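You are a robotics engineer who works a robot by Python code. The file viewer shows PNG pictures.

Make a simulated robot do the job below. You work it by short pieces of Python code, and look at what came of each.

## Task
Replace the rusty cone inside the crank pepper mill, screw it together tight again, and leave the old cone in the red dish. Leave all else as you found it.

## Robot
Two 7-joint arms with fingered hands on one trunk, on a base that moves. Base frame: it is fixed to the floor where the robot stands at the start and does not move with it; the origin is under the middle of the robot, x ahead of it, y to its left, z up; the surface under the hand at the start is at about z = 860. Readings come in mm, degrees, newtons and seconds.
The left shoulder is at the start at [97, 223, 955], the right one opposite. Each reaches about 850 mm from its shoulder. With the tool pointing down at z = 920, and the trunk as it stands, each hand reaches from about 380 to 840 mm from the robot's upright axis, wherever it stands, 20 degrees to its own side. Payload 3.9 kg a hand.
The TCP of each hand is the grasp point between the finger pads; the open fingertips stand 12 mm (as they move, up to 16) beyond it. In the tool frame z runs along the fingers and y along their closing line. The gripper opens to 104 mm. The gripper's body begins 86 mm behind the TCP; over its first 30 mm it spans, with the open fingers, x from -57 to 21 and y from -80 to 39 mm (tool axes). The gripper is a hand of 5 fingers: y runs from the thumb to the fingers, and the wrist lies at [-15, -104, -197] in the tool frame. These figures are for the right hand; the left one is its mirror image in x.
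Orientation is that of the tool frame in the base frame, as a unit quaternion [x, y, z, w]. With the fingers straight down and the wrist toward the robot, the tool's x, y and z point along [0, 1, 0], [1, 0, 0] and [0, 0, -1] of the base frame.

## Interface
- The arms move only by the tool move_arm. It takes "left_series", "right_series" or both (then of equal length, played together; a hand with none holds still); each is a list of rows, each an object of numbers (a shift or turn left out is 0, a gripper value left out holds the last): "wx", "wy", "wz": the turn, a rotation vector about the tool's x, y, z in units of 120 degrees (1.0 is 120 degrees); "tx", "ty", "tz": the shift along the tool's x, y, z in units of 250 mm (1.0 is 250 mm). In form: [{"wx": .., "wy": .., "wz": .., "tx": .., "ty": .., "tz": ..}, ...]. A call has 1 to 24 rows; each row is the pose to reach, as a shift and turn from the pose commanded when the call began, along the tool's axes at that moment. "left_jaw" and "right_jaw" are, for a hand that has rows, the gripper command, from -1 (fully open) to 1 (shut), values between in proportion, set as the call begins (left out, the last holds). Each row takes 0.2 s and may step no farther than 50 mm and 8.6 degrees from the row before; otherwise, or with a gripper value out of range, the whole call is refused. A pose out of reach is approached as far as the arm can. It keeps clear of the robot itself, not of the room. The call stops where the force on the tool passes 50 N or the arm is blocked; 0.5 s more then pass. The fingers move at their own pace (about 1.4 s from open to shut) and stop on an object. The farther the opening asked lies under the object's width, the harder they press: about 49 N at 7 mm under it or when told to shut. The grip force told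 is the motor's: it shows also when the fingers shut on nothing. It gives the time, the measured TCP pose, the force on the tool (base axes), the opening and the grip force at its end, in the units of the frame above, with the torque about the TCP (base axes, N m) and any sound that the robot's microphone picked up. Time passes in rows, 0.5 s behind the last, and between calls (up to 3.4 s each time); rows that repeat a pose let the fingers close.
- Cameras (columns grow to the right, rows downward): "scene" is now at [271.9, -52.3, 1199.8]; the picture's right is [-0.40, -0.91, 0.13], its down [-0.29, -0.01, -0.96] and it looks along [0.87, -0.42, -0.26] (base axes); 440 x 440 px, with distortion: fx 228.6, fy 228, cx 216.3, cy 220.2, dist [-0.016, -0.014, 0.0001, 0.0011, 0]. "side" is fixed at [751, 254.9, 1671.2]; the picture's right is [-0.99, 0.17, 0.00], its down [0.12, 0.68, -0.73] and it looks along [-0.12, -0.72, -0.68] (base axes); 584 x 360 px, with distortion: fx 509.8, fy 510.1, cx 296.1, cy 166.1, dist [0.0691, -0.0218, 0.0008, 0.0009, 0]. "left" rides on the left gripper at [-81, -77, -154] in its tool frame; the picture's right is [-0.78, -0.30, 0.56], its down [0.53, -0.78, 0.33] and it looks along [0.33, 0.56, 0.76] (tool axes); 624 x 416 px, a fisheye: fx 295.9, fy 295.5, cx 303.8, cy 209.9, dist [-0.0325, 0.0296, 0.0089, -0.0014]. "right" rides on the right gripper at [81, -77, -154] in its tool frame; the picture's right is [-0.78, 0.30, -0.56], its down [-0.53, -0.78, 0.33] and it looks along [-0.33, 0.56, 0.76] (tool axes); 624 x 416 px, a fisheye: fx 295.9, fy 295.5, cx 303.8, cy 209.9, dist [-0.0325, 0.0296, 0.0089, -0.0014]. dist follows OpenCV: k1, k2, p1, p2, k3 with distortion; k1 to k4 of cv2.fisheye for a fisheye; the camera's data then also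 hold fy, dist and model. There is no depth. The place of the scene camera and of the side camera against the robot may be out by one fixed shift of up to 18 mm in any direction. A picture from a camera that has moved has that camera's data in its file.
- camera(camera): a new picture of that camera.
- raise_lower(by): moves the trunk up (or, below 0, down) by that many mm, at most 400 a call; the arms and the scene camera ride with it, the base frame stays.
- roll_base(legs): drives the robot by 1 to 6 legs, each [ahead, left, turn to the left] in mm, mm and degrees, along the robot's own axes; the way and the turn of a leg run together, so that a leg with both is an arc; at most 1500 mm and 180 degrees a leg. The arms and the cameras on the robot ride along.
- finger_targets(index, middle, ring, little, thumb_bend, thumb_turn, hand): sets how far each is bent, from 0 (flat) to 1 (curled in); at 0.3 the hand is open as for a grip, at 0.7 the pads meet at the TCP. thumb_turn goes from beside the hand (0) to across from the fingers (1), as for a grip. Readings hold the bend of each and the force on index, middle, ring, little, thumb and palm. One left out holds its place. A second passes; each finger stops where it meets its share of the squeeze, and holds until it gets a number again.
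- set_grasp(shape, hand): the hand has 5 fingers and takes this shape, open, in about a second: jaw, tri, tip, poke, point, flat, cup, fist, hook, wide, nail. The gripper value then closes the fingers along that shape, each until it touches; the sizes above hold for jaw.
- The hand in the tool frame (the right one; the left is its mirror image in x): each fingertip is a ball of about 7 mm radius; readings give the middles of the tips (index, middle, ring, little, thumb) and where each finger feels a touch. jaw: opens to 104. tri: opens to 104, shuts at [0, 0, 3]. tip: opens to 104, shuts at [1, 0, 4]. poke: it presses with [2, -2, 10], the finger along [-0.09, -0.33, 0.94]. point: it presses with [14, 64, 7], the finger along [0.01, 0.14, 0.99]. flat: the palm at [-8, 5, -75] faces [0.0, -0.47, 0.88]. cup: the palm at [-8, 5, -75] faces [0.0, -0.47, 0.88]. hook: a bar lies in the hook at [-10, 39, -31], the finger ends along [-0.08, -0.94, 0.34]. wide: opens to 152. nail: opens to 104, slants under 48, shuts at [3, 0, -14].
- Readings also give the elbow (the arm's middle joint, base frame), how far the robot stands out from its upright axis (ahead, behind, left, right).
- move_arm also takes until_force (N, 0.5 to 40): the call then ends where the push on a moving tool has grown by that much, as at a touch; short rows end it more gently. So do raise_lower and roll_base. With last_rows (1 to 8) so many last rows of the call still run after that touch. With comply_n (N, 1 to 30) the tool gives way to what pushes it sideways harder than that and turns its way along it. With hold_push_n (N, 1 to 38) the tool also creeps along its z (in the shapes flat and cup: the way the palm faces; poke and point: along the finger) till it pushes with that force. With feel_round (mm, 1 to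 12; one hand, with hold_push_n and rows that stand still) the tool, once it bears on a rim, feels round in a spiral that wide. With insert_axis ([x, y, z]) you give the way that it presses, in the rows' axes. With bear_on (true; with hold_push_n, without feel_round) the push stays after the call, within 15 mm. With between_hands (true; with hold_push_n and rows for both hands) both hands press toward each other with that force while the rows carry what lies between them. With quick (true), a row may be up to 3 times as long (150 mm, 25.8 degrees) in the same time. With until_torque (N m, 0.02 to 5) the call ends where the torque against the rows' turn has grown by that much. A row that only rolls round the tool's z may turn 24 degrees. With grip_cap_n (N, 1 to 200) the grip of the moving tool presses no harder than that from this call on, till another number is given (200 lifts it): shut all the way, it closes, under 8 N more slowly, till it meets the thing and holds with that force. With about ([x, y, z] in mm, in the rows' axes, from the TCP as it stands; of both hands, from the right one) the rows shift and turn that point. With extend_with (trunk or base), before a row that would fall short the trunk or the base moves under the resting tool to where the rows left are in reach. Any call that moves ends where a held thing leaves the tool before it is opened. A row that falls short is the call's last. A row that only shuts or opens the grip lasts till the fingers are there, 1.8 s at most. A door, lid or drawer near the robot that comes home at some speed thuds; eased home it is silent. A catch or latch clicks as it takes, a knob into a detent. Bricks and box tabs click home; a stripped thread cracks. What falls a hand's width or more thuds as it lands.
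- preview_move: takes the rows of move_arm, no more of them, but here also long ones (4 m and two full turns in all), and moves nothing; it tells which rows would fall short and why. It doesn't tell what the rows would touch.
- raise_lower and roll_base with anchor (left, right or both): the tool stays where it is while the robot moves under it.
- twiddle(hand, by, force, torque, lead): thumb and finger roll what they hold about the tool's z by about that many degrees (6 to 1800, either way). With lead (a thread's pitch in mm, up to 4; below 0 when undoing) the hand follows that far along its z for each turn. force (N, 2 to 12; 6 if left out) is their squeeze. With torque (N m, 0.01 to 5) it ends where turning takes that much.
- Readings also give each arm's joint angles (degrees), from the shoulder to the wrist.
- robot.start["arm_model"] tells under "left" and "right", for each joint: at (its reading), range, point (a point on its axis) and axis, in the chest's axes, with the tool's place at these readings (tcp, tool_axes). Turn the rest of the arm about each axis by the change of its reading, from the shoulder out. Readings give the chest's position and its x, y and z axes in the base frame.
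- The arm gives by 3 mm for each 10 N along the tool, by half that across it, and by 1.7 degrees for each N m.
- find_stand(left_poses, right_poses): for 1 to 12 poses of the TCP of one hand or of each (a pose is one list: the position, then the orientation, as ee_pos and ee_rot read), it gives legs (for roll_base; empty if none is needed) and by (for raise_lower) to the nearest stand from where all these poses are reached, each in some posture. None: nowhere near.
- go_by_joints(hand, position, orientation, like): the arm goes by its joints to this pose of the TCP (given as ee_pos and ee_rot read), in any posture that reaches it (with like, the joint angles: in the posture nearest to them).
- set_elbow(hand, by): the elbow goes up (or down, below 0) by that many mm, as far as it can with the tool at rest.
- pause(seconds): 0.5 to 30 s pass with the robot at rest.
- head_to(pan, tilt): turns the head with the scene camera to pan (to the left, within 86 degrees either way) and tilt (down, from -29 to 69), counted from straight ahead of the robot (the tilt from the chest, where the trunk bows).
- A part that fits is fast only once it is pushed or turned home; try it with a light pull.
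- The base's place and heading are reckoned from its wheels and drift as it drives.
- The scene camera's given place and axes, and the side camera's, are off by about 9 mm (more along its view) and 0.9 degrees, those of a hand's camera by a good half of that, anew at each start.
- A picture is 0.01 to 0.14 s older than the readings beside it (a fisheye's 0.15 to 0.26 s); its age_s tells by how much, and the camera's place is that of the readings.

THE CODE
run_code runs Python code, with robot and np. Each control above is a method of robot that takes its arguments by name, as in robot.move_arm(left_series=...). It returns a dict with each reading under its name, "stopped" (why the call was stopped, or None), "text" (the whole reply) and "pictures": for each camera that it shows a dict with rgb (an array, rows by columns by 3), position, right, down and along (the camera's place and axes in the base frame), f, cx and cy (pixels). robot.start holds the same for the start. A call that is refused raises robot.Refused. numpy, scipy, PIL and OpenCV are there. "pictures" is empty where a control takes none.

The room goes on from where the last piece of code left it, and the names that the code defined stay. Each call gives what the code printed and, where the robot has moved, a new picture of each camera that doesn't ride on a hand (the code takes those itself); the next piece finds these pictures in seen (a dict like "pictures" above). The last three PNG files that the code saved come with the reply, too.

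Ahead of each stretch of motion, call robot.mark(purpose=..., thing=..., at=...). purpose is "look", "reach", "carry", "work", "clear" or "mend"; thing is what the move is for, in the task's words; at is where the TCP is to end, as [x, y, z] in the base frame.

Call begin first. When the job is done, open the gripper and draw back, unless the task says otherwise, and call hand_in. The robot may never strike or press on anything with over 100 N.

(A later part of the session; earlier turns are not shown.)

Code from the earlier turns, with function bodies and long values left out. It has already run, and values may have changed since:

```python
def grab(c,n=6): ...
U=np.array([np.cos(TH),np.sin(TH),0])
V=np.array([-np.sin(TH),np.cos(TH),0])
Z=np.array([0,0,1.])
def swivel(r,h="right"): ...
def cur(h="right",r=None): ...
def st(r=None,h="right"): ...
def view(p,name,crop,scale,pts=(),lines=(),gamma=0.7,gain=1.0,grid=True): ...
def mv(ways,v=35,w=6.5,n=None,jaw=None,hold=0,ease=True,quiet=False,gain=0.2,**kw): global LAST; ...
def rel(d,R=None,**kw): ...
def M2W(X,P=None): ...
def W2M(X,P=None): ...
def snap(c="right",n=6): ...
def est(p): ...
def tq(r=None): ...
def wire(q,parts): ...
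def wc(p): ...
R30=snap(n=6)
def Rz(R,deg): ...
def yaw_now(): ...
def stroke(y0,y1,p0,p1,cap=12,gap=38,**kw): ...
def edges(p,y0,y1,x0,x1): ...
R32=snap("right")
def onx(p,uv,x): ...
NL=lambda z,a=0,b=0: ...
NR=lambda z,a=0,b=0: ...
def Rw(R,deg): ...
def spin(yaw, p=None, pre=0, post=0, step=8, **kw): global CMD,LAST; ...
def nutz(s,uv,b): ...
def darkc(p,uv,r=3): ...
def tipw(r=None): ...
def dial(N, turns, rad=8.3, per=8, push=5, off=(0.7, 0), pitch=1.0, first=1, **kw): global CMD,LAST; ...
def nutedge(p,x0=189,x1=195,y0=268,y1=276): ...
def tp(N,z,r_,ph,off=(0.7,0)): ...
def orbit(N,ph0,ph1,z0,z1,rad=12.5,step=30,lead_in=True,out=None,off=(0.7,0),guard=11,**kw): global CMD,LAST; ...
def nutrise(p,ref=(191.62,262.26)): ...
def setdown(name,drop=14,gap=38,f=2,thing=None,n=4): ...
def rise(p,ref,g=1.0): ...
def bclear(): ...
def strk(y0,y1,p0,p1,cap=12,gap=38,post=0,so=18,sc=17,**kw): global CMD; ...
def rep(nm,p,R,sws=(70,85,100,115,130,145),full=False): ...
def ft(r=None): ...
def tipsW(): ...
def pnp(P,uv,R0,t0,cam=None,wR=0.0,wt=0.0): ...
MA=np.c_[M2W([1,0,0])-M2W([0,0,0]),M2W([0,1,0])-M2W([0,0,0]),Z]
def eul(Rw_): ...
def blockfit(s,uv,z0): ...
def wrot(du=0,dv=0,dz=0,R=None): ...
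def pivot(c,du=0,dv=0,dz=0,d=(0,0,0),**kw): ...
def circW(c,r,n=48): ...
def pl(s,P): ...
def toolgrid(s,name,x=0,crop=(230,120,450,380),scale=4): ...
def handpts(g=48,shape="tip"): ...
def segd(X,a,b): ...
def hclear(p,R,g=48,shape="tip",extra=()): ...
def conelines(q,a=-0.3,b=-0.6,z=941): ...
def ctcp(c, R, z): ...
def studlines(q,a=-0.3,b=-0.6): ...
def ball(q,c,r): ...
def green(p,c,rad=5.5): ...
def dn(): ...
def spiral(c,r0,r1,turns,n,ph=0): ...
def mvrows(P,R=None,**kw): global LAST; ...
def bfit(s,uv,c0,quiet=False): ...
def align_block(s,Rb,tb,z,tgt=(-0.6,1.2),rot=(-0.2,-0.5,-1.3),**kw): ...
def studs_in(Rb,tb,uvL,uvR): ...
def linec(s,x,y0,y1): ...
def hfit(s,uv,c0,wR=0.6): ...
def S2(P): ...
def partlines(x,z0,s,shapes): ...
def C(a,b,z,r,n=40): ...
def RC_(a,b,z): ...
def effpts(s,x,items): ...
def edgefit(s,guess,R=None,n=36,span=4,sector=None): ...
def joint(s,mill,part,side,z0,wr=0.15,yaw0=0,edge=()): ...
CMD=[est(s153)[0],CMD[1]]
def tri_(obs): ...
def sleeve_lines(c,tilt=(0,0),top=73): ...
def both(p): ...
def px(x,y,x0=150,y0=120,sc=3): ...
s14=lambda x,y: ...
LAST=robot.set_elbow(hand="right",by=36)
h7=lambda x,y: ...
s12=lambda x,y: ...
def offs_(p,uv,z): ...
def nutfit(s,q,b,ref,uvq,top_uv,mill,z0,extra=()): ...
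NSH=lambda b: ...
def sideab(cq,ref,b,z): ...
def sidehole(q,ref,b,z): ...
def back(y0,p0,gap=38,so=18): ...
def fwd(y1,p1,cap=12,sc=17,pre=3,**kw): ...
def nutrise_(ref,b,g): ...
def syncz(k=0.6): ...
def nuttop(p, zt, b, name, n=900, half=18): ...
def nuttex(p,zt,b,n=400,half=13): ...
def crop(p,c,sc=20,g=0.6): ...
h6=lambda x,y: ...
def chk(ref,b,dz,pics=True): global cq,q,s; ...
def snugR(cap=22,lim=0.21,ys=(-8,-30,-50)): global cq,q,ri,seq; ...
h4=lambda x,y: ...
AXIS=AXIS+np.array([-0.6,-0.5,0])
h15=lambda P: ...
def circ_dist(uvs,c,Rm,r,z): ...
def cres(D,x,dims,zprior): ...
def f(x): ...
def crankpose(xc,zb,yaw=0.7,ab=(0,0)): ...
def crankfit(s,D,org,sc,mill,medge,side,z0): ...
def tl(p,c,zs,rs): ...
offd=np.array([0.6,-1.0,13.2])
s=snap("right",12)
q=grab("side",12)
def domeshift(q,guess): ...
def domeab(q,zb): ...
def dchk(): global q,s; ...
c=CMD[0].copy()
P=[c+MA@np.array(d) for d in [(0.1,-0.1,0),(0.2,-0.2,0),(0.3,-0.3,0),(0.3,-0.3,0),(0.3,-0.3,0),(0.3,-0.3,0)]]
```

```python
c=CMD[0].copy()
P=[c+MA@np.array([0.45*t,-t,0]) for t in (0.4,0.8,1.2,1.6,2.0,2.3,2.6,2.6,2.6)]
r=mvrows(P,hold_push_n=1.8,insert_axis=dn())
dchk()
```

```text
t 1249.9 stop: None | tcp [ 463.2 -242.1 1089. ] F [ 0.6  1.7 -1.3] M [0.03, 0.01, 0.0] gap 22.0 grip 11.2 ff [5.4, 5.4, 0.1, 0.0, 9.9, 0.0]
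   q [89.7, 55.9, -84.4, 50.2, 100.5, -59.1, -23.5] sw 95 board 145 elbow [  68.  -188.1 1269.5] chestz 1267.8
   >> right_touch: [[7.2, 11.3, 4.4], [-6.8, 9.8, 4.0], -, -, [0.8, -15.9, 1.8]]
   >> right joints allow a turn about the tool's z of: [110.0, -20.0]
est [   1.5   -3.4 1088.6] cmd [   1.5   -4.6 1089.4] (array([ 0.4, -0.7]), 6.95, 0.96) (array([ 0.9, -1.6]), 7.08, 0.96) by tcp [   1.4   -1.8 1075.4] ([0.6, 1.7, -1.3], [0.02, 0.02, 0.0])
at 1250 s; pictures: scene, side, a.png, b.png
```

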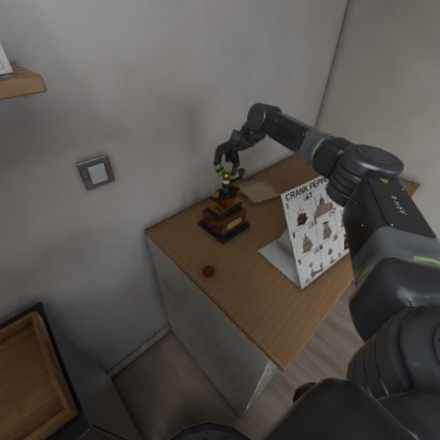

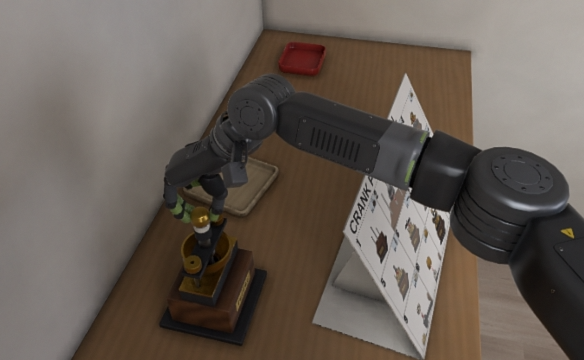

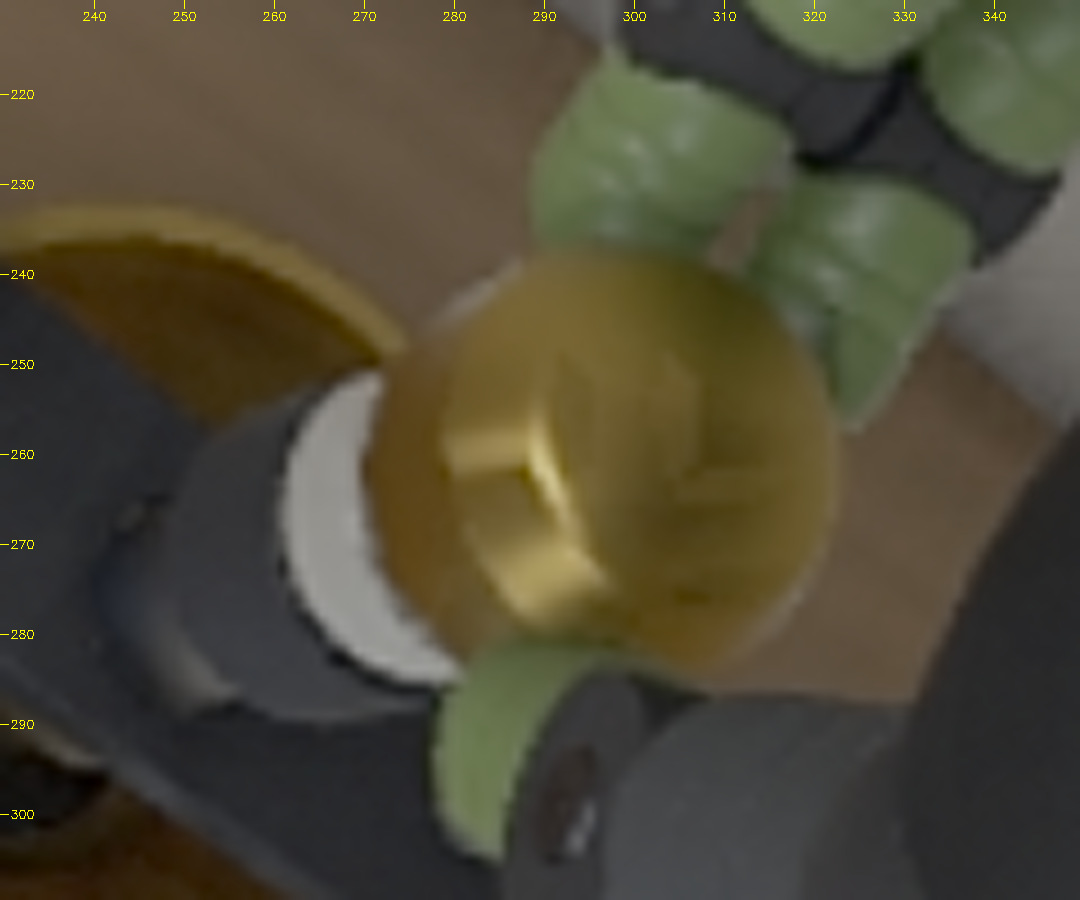

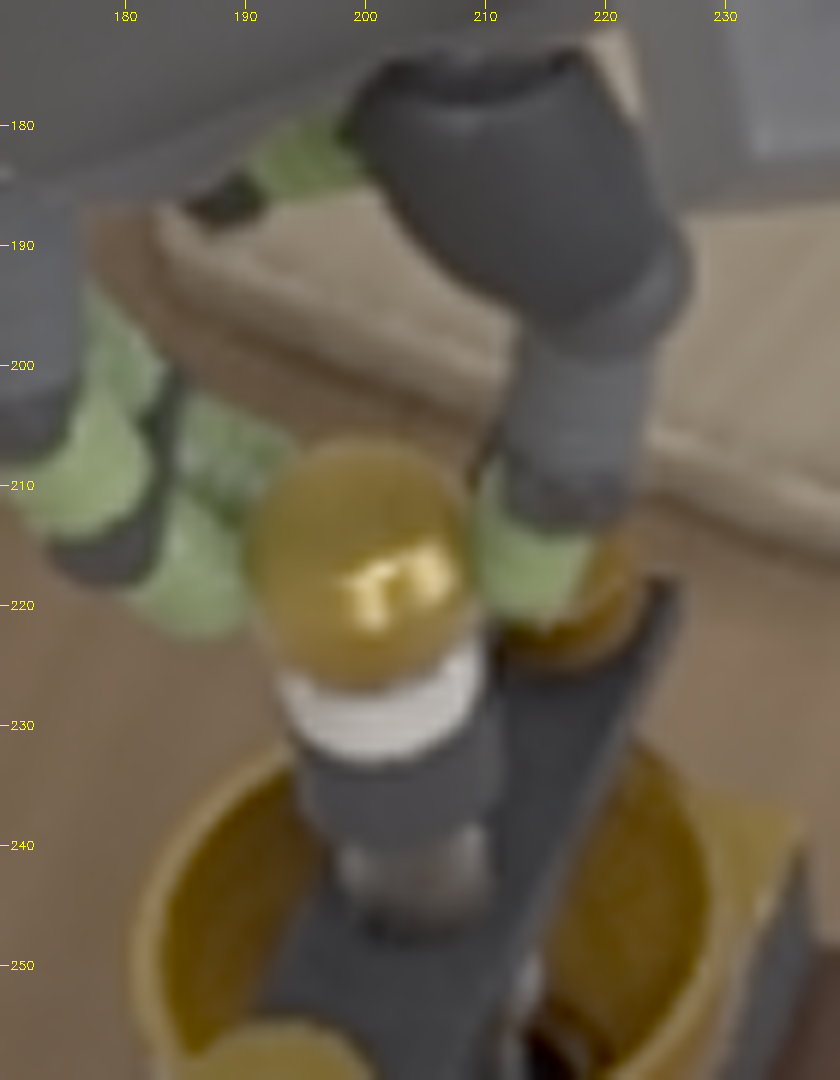

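```python
import inspect
print(LAST['text'])
print(W2M(CMD[0]) if isinstance(CMD,(tuple,list)) else CMD)
```

```text
time: 1249.9
left_ee_pos: [1001.9, 397.6, 1100.7]
left_ee_rot: [0.864, 0.504, 0.001, 0.0]
left_ft_force: [1.2, -0.9, 0.5]
left_mean force: [0.0, -0.1, 0.03]
left_wrist_torque: [-0.04, 0.02, -0.04]
left_finger_gap: 103.6
left_grasp_force: 0.0
left_shape: jaw
left_bend: [0.3, 0.3, 0.3, 0.3, 0.3, 0.97]
left_finger forces: [0.0, 0.0, 0.0, 0.0, 0.0, 0.0]
left_fingertips: [[-5.5, 58.1, 3.5], [11.3, 58.5, 3.7], [27.6, 59.8, -0.1], [43.3, 57.0, -18.9], [0.3, -58.7, 1.8]]
left_joint angles: [97.0, 54.6, -91.4, 125.0, -119.7, 79.3, -106.6]
left_elbow: [950.9, 764.6, 1290.5]
right_ee_pos: [812.4, -276.0, 1089.0]
right_ee_rot: [0.795, 0.607, 0.002, 0.002]
right_ft_force: [1.2, 1.3, -1.3]
right_mean force: [0.73, -0.04, -0.6]
right_wrist_torque: [0.03, 0.01, 0.0]
right_finger_gap: 22.0
right_grasp_force: 11.2
right_shape: tri
right_bend: [0.62, 0.64, 1.0, 1.0, 0.59, 1.0]
right_finger forces: [5.4, 5.4, 0.1, 0.0, 9.9, 0.0]
right_fingertips: [[8.3, 16.7, 4.4], [-8.7, 14.2, 4.3], [-24.2, -3.9, -64.5], [-36.8, -5.1, -71.0], [-0.2, -21.3, 3.0]]
right_touch: [[7.2, 11.3, 4.4], [-6.8, 9.8, 4.0], -, -, [0.8, -15.9, 1.8]]
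right_joint angles: [89.7, 55.9, -84.4, 50.2, 100.5, -59.1, -23.5]
right_elbow: [470.4, -70.7, 1269.5]
right joints allow a turn about the tool's z of: [110.0, -20.0]
trunk travel left (down, up): [-381.0, 11.0]
robot x, y, heading: [528.0, 456.7, -29.6]
stands out: [665.0, 309.0, 541.0, 584.0]
chest position: [502.7, 467.9, 1267.8]
chest axes: [[0.8702, -0.4928, -0.0026], [0.4928, 0.8702, 0.0009], [0.0018, -0.002, 1.0]]
head pan, tilt: [-35.9, 39.9]
[   1.5   -4.6 1089.4]
at 1250 s; pictures: none, as the robot has not moved
```

```python
dchk()
print(W2M(cur()[0]), yaw_now())
view(s,"c.png",(0,0,624,416),2,gamma=0.7)
```

```text
est [   1.5   -3.4 1088.6] cmd [   1.5   -4.6 1089.4] (array([ 0.4, -0.7]), 6.95, 0.96) (array([ 0.9, -1.6]), 7.08, 0.96) by tcp [   1.4   -1.8 1075.4] ([0.6, 1.7, -1.3], [0.02, 0.02, 0.0])
[   1.4   -3.9 1089. ] 7.98500326016673
at 1250 s; pictures: a.png, b.png, c.png
```

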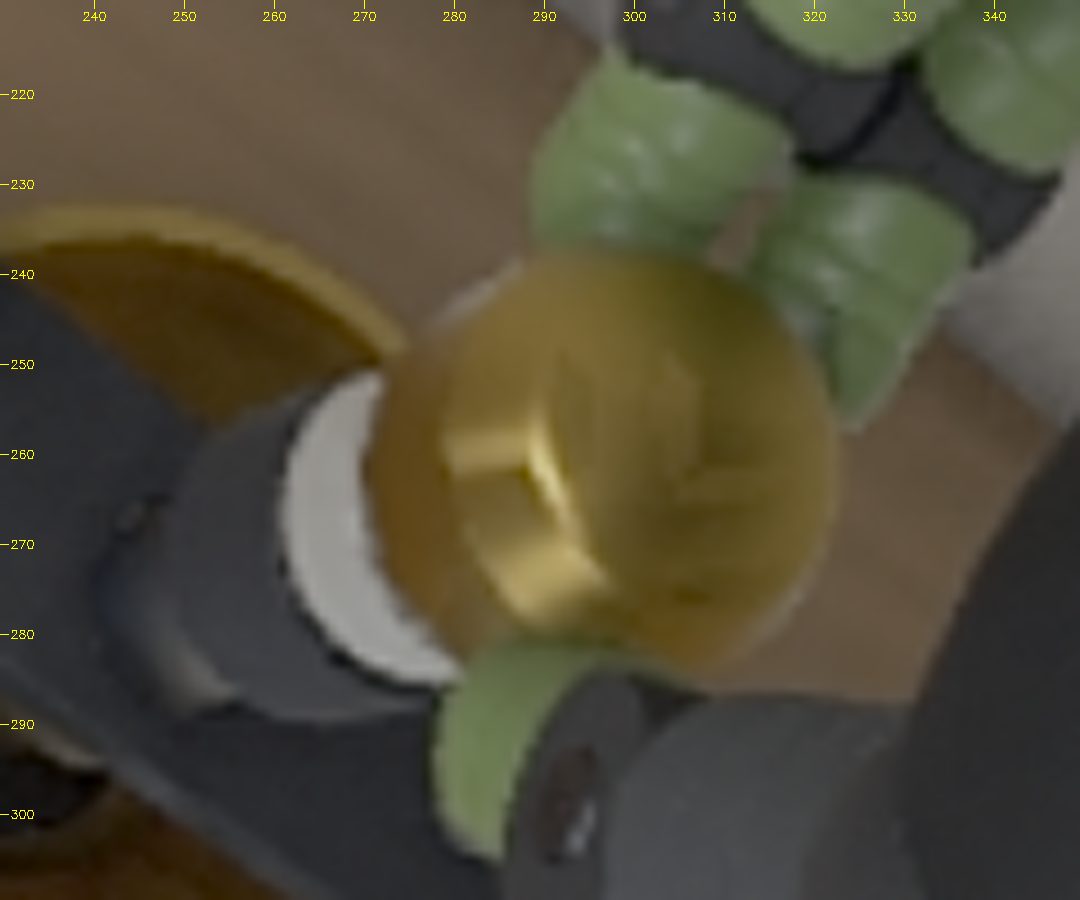

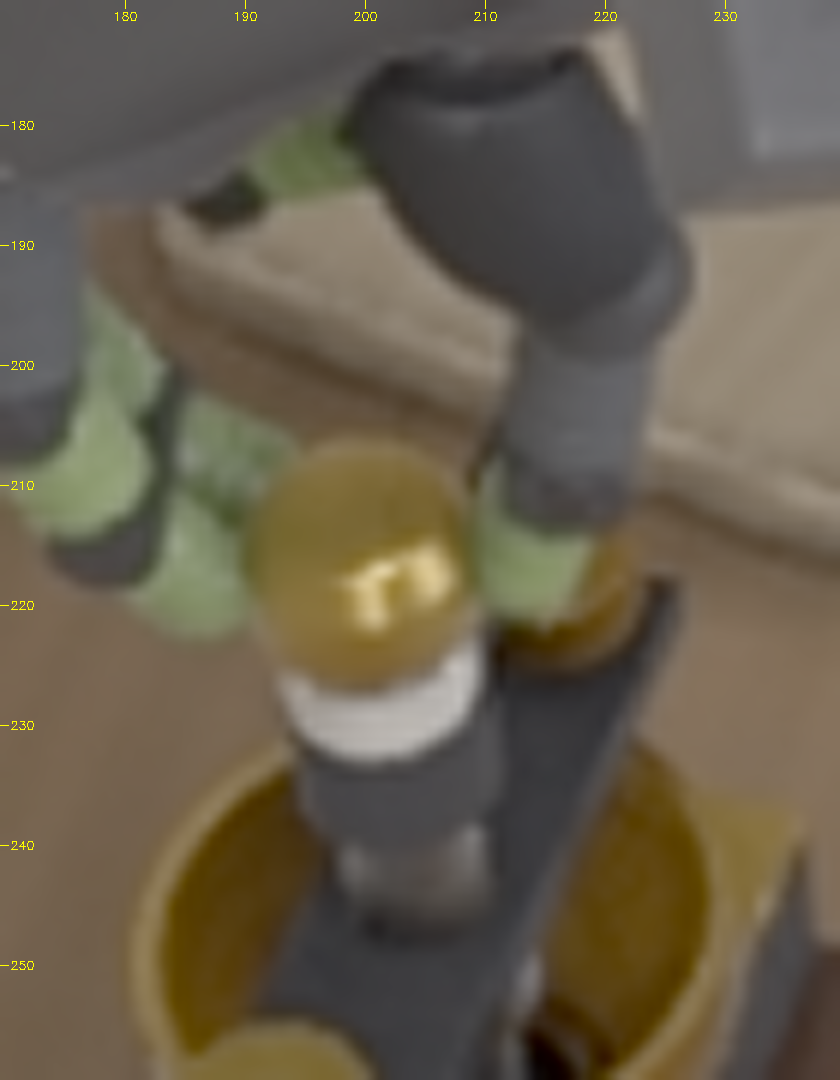

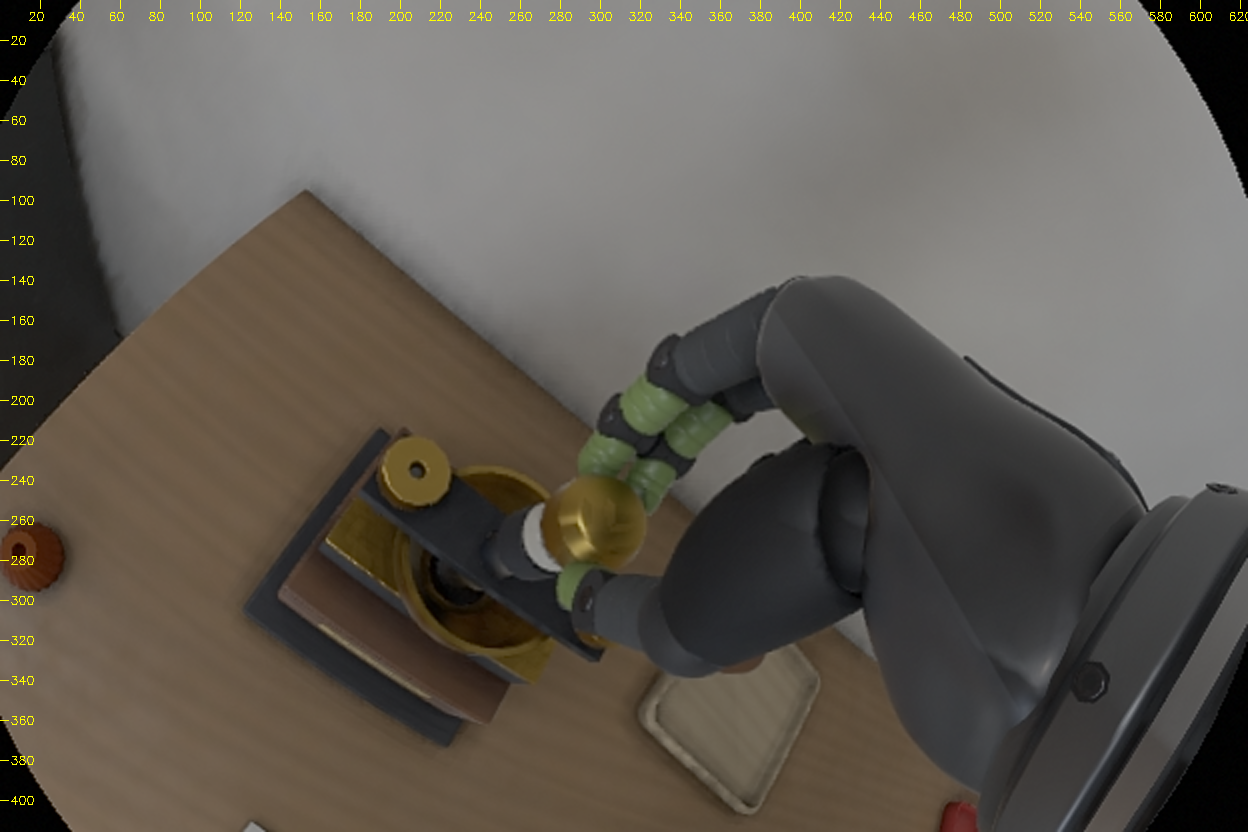

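```python
tgt=M2W([1.2,-3.9,1085.0])
robot.mark(purpose="carry",thing="dome nut",at=tgt.tolist())
r=mv([(tgt,None)],n=4,ease=False,until_force=3,gain=0,hold=1)
dchk()
```

```text
t 1251.4 stop: stopped in row 5 (right hand): the force on the tool changed by as much as was asked; the commanded pose now lies on the row's line, as far along as the tool got | tcp [ 463.2 -241.2 1088. ] F [ 1.1 -0.3  0.8] M [0.03, -0.02, 0.01] gap 22.0 grip 10.3 ff [5.5, 5.8, 0.0, 0.0, 9.8, 0.0]
   q [89.4, 56.0, -84.2, 50.3, 100.4, -58.9, -23.5] sw 95 board 144 elbow [  69.1 -185.7 1268.3] chestz 1267.8
   >> right_touch: [[8.1, 12.0, 4.1], [-7.1, 10.4, 4.2], -, -, [1.5, -15.7, 2.1]]
   >> right joints allow a turn about the tool's z of: [110.0, -20.0]
   >> stopped in row 5 (right hand): the force on the tool changed by as much as was asked; the commanded pose now lies on the row's line, as far along as the tool got
est [   1.6   -3.  1087.2] cmd [   1.4   -4.3 1087.8] (array([ 0.4, -0.3]), 5.32, 0.96) (array([ 0.9, -1. ]), 5.23, 0.96) by tcp [   1.5   -1.4 1074. ] ([1.1, -0.3, 0.8], [0.04, -0.01, 0.01])
at 1251 s; pictures: scene, side, a.png, b.png
```

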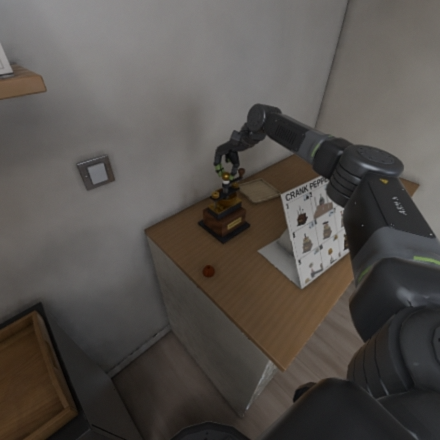

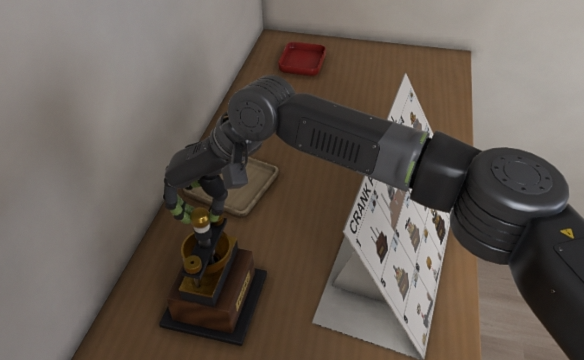

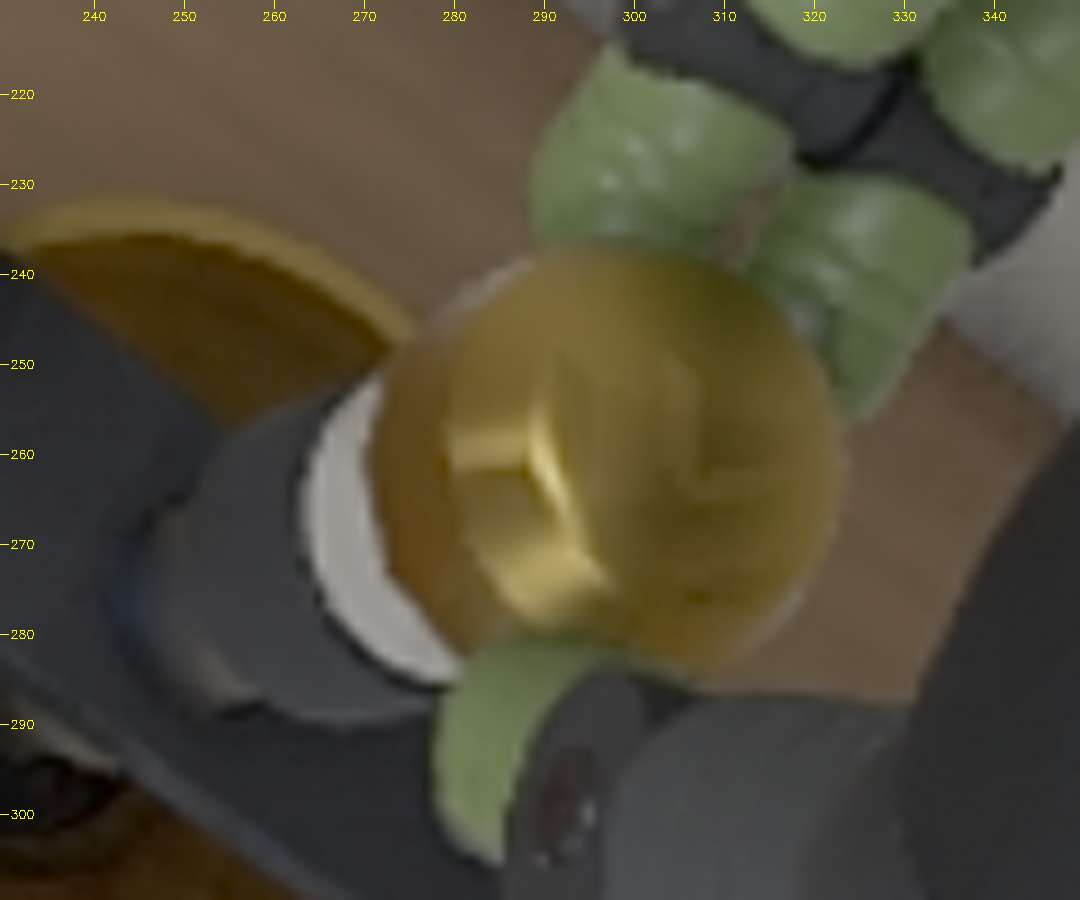

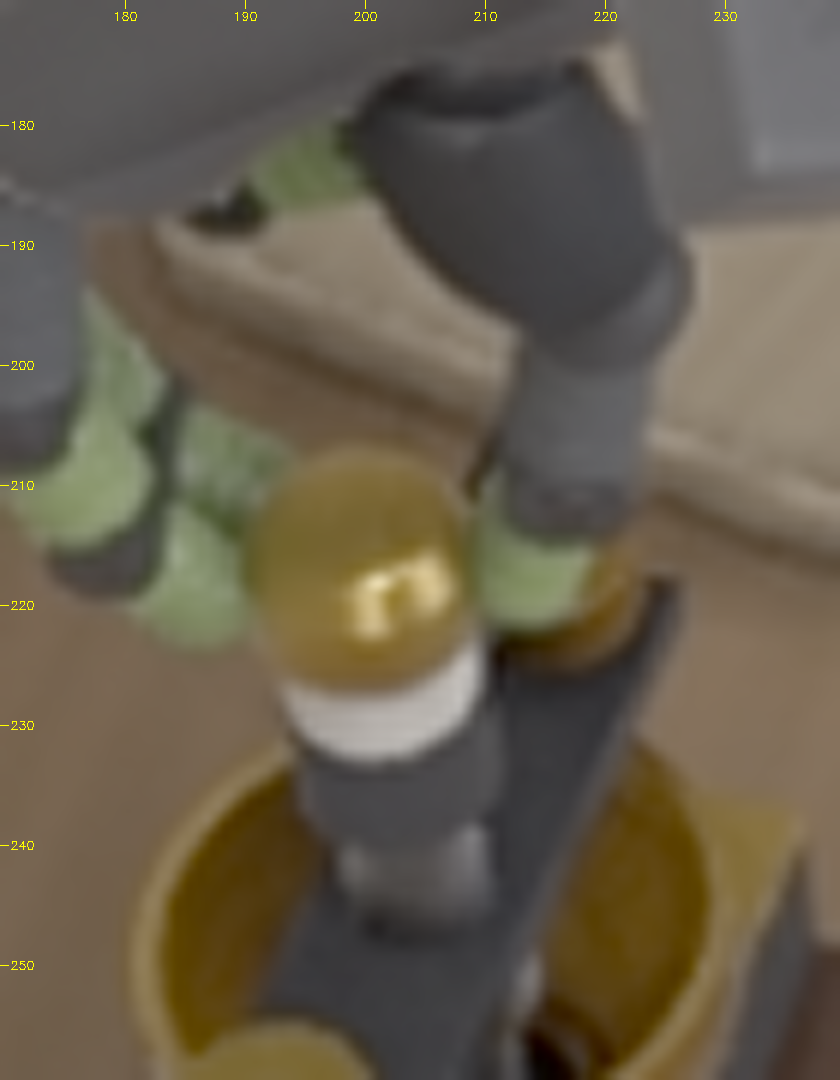

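```python
robot.mark(purpose="work",thing="dome nut",at=M2W(AXIS+[0,0,1080]).tolist())
o=np.array([1.6,-2.0,0]); R0_=CMD[1].copy(); c_=CMD[0]+R0_@o
y1=-88; R1_=Rw(R0_,y1-yaw_now()); p1=c_-R1_@o
print(W2M(c_),W2M(p1))
r=spin(y1,p1,step=8,hold_push_n=2.5,insert_axis=dn(),until_torque=0.15); CMD[0][2]=cur()[0][2]
st(); tq()
dchk()
```

```text
[  -0.8   -3.  1087.8] [  -2.3   -5.  1087.8]
t 1254.2 stop: None | tcp [ 458.4 -242.  1086.5] F [-2.7  0.6  1.2] M [-0.01, 0.04, 0.03] gap 22.5 grip 10.9 ff [5.0, 5.5, 0.0, 0.0, 10.5, 0.1]
   q [93.1, 41.0, -93.1, 50.4, 55.3, -90.8, 90.9] sw 88 board 171 elbow [ 135.7 -132.5 1279.3] chestz 1266.4
   >> right_touch: [[8.6, 12.3, 3.2], [-5.8, 10.6, 3.0], -, -, [0.4, -15.8, 2.1]]
   >> right joints allow a turn about the tool's z of: [20.0, -120.0]
   Mz 0.03 F [-2.7, 0.6, 1.2] gap 22.5 grip 10.9 [5.0, 5.5] 10.5 tips x [7.4, -8.8, -1.1] None []
est [  -3.3   -3.4 1085.6] cmd [  -2.3   -5.  1086.5] (array([ 0.4, -1.9]), 5.58, 0.83) (array([ 0.9, -2.7]), 5.48, 0.83) by tcp [  -1.7   -1.3 1072.4] ([-2.7, 0.6, 1.2], [-0.02, 0.03, 0.03])
at 1254 s; pictures: scene, side, a.png, b.png
```

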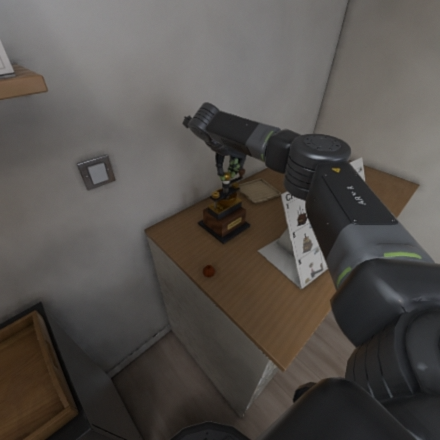

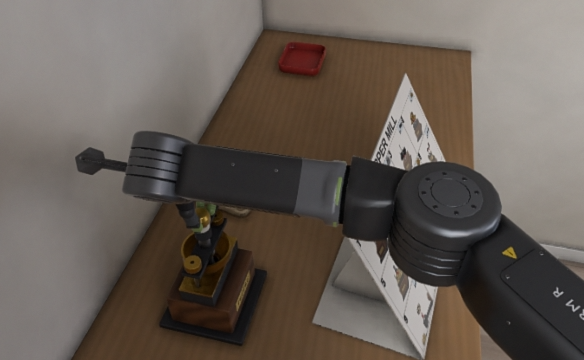

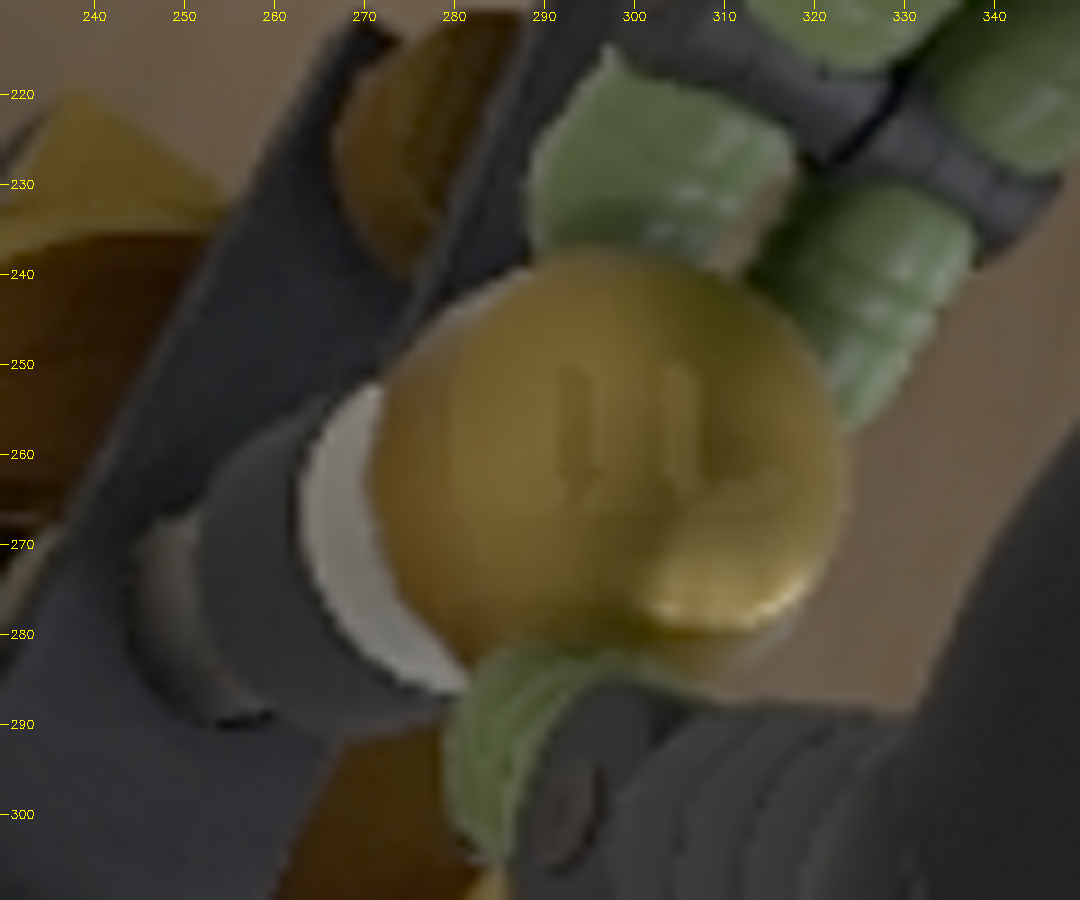

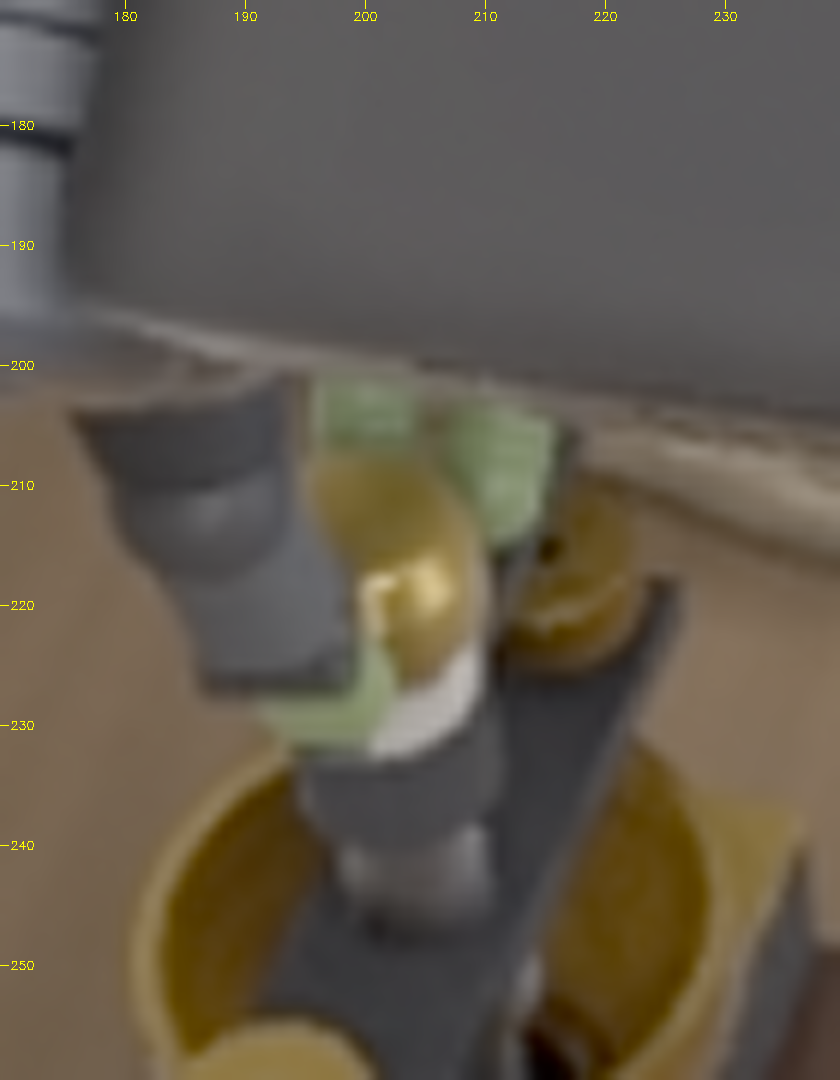

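```python
p=M2W(AXIS+[0,0,1084.8]); back(20,p,gap=46)
s=snap("right",6); q=grab("side",10); print(W2M(est(s)[0]),W2M(cur()[0]),domeab(q,1074.5),ft())
view(s,"a.png",(230,200,360,320),8,gamma=0.6); view(q,"b.png",(170,170,240,260),12,gamma=0.55)
```

```text
[  -0.2    0.8 1082.2] [   0.2    0.3 1082.6] (array([ 0.2, -0.1]), 5.19, 0.96) ([0.1, 0.6, -1.2], [-0.04, 0.01, 0.0])
at 1257 s; pictures: scene, side, a.png, b.png
```

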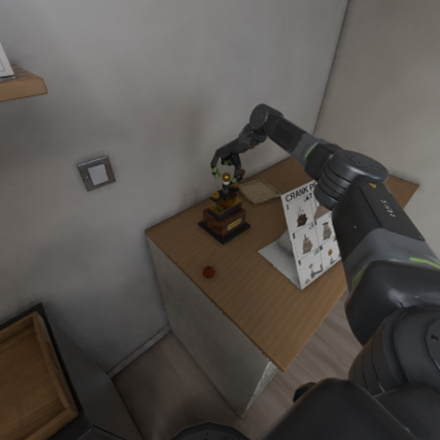

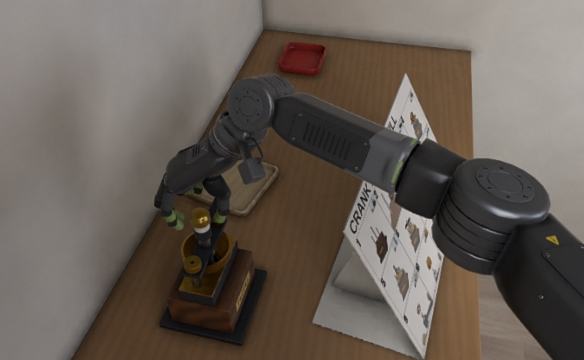

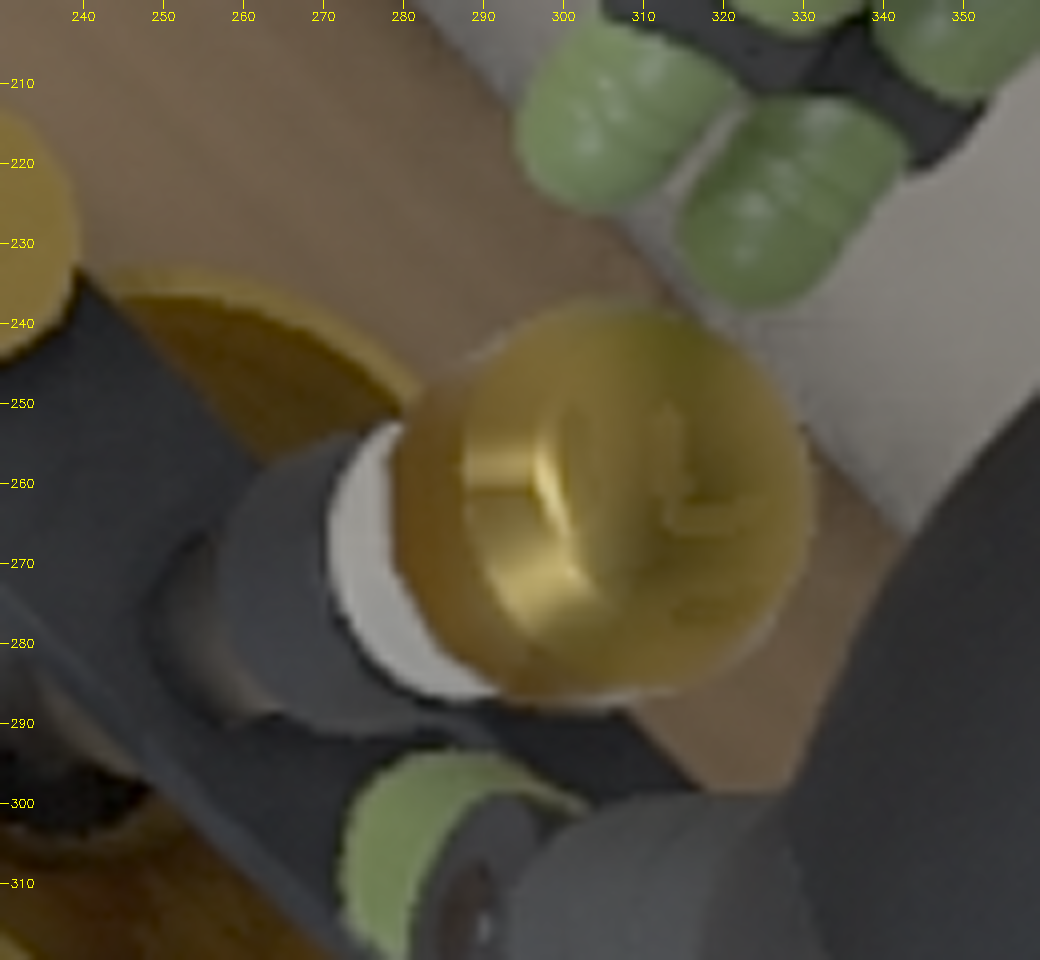

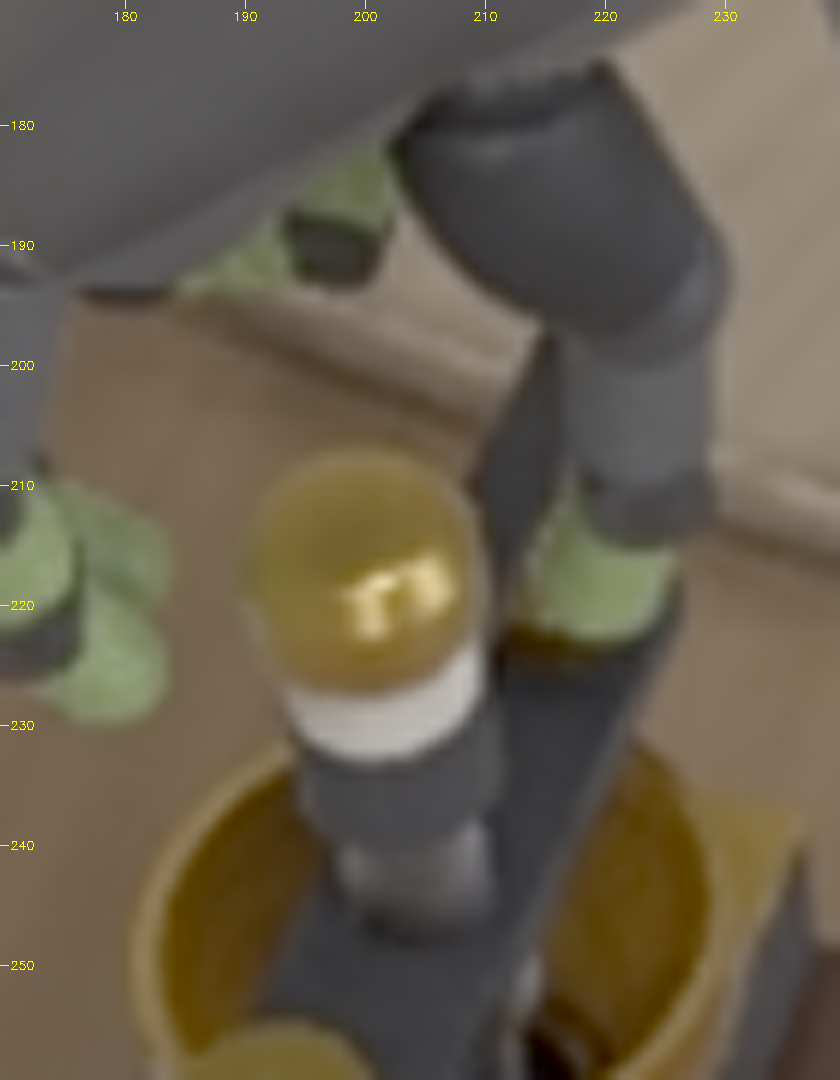

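```python
CMD[0][2]=1082.5
def fwd2(y1,pa,p1,cap=12,sc=17,pre=3,post=0,**kw):
    # close while easing to pa, then turn to y1 / p1
    global LAST,CMD
    p0,R0=CMD; y0=yaw_now(); d=y1-y0; n=max(1,int(np.ceil(abs(d)/sc-1e-6)))
    ta=R0.T@(pa-p0)/250; t=R0.T@(p1-p0)/250; ax=R0.T@np.array([0,0,1.])
    rows=[dict(tx=float(ta[0]),ty=float(ta[1]),tz=float(ta[2]))]*pre
    for i in range(1,n+1):
        s_=i/n; w_=ax*d*s_/120; tt=ta+(t-ta)*s_
        rows.append(dict(tx=float(tt[0]),ty=float(tt[1]),tz=float(tt[2]),wx=float(w_[0]),wy=float(w_[1]),wz=float(w_[2])))
    rows+=[rows[-1]]*post
    if abs(d)/n>8.5: kw["quick"]=True
    LAST=r=robot.move_arm(right_series=rows,right_jaw=1.,grip_cap_n=cap,**kw)
    if LAST["stopped"] or "out of reach" in LAST["text"]:
        pm,Rm_=cur(); y=Rm_[:,1]; ym=np.degrees(np.arctan2(y@V,y@U)); CMD=[pm.copy(),Rw(R0,ym-y0)]
    else: CMD=[np.array(p1,float),Rw(R0,d)]
    if "hold_push_n" in kw: CMD[0][2]=cur()[0][2]
    print("t",r["time"],W2M(cur()[0]),"yaw %.0f sw %.0f brd %.0f"%(yaw_now(),swivel(r),bclear()),end=""); tq(); return r
AX=AXIS+[-0.5,-0.7,0]
r=fwd2(-88,M2W(AX+[0,0,1084.3]),M2W(AX+[0,0,1084.0]),cap=12,sc=8.4,until_torque=0.15)
s=snap("right",6); print(W2M(est(s)[0])); view(s,"a.png",(230,200,360,320),8,gamma=0.6)
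```

```text
t 1261.0 [  -0.5   -2.  1084.1] yaw -88 sw 89 brd 171   Mz 0.04 F [1.3, -0.4, 1.0] gap 22.6 grip 12.2 [5.8, 5.8] 10.5 tips x [9.1, -8.5, 0.2] None []
[  -0.5   -1.4 1084.3]
at 1261 s; pictures: scene, side, a.png
```

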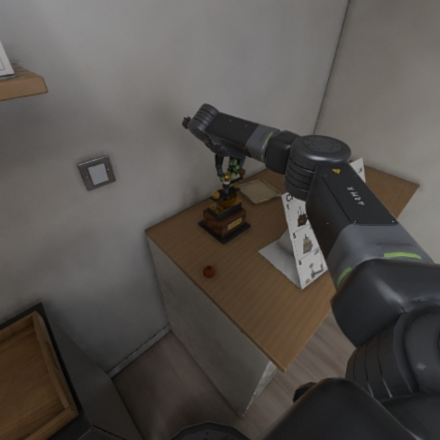

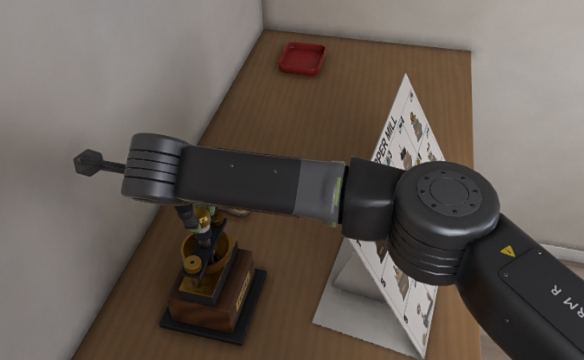

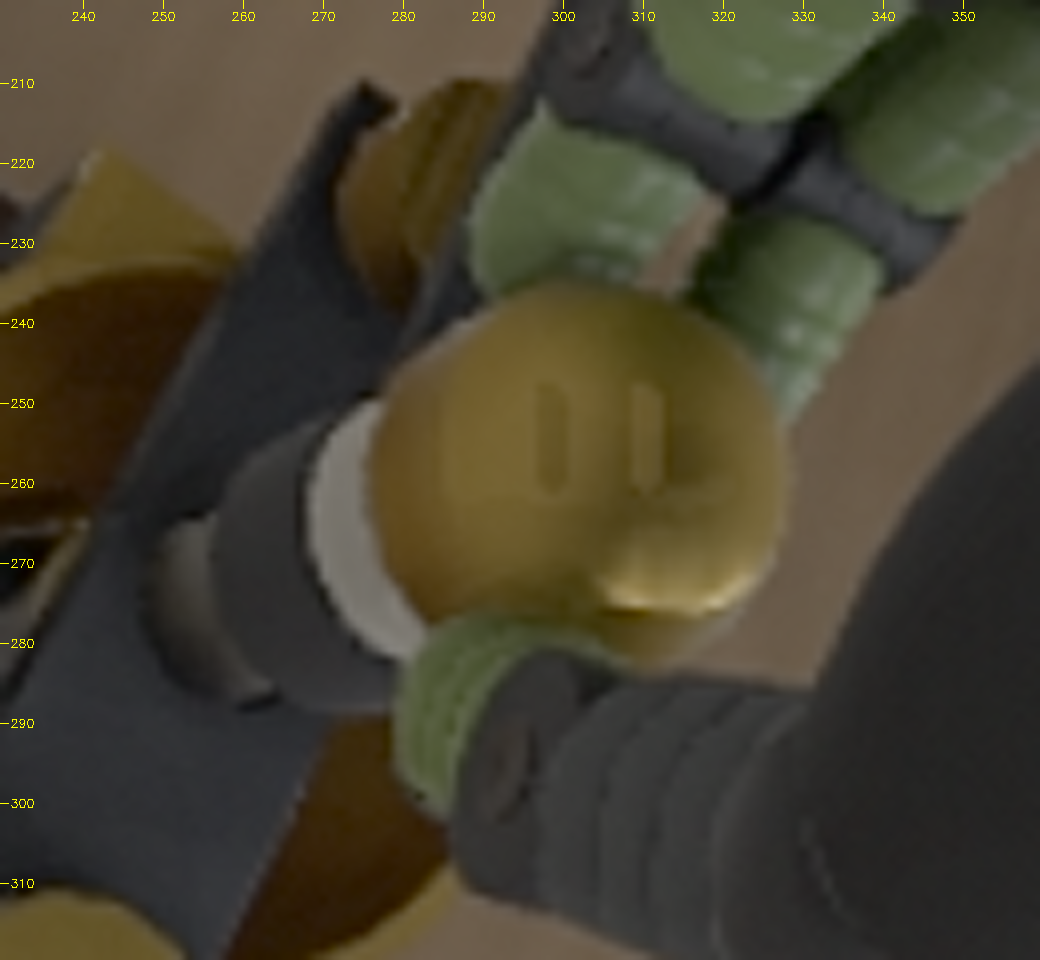

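```python
def okr(r,fm=7,mz=0.12):
    F=np.array(r["right_ft_force"]); return r["stopped"] is None and np.linalg.norm(F[:2])<fm and abs(r["right_wrist_torque"][2])<mz and r["right_finger_gap"]>18
z=1084.0; log=[]
for i in range(4):
    back(20,M2W(AX+[0,0,z]),gap=44)
    q=grab("side",8); d=domeab(q,z-9.5); zz=syncz(0.6); print("  rise",d,"z %.1f"%zz); log.append(d[1])
    r=fwd2(-88,M2W(AX+[0,0,z]),M2W(AX+[0,0,z-0.5]),cap=12,sc=16); z-=0.36
    if not okr(r): break
```

```text
rise (array([0.1, 0.2]), 4.74, 0.96) z 1084.0
t 1268.3 [  -1.5   -0.8 1084.5] yaw -88 sw 86 brd 173   Mz 0.03 F [1.1, 3.0, -0.5] gap 22.0 grip 11.2 [4.6, 4.2] 9.8 tips x [9.5, -9.1, -1.5] None []
  rise (array([0.1, 0.2]), 4.38, 0.95) z 1084.8
t 1275.3 [  -2.6   -2.1 1083.4] yaw -88 sw 85 brd 172   Mz 0.06 F [1.6, 3.1, 0.5] gap 21.8 grip 10.1 [4.5, 2.7] 8.5 tips x [9.3, -9.1, -1.4] None []
  rise (array([0.1, 0.2]), 4.02, 0.96) z 1082.9
t 1281.8 [   0.5   -0.4 1082.9] yaw -88 sw 83 brd 174   Mz 0.01 F [0.1, 2.5, 1.3] gap 22.8 grip 11.8 [5.6, 5.3] 10.6 tips x [9.1, -9.4, -0.9] None []
  rise (array([0.1, 0.2]), 3.66, 0.96) z 1082.7
t 1288.3 [  -1.8   -2.1 1082.4] yaw -88 sw 80 brd 179   Mz 0.03 F [0.8, -0.9, 0.2] gap 23.8 grip 11.9 [5.1, 5.8] 9.7 tips x [9.4, -8.5, 0.1] None []
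at 1288 s; pictures: scene, side
```

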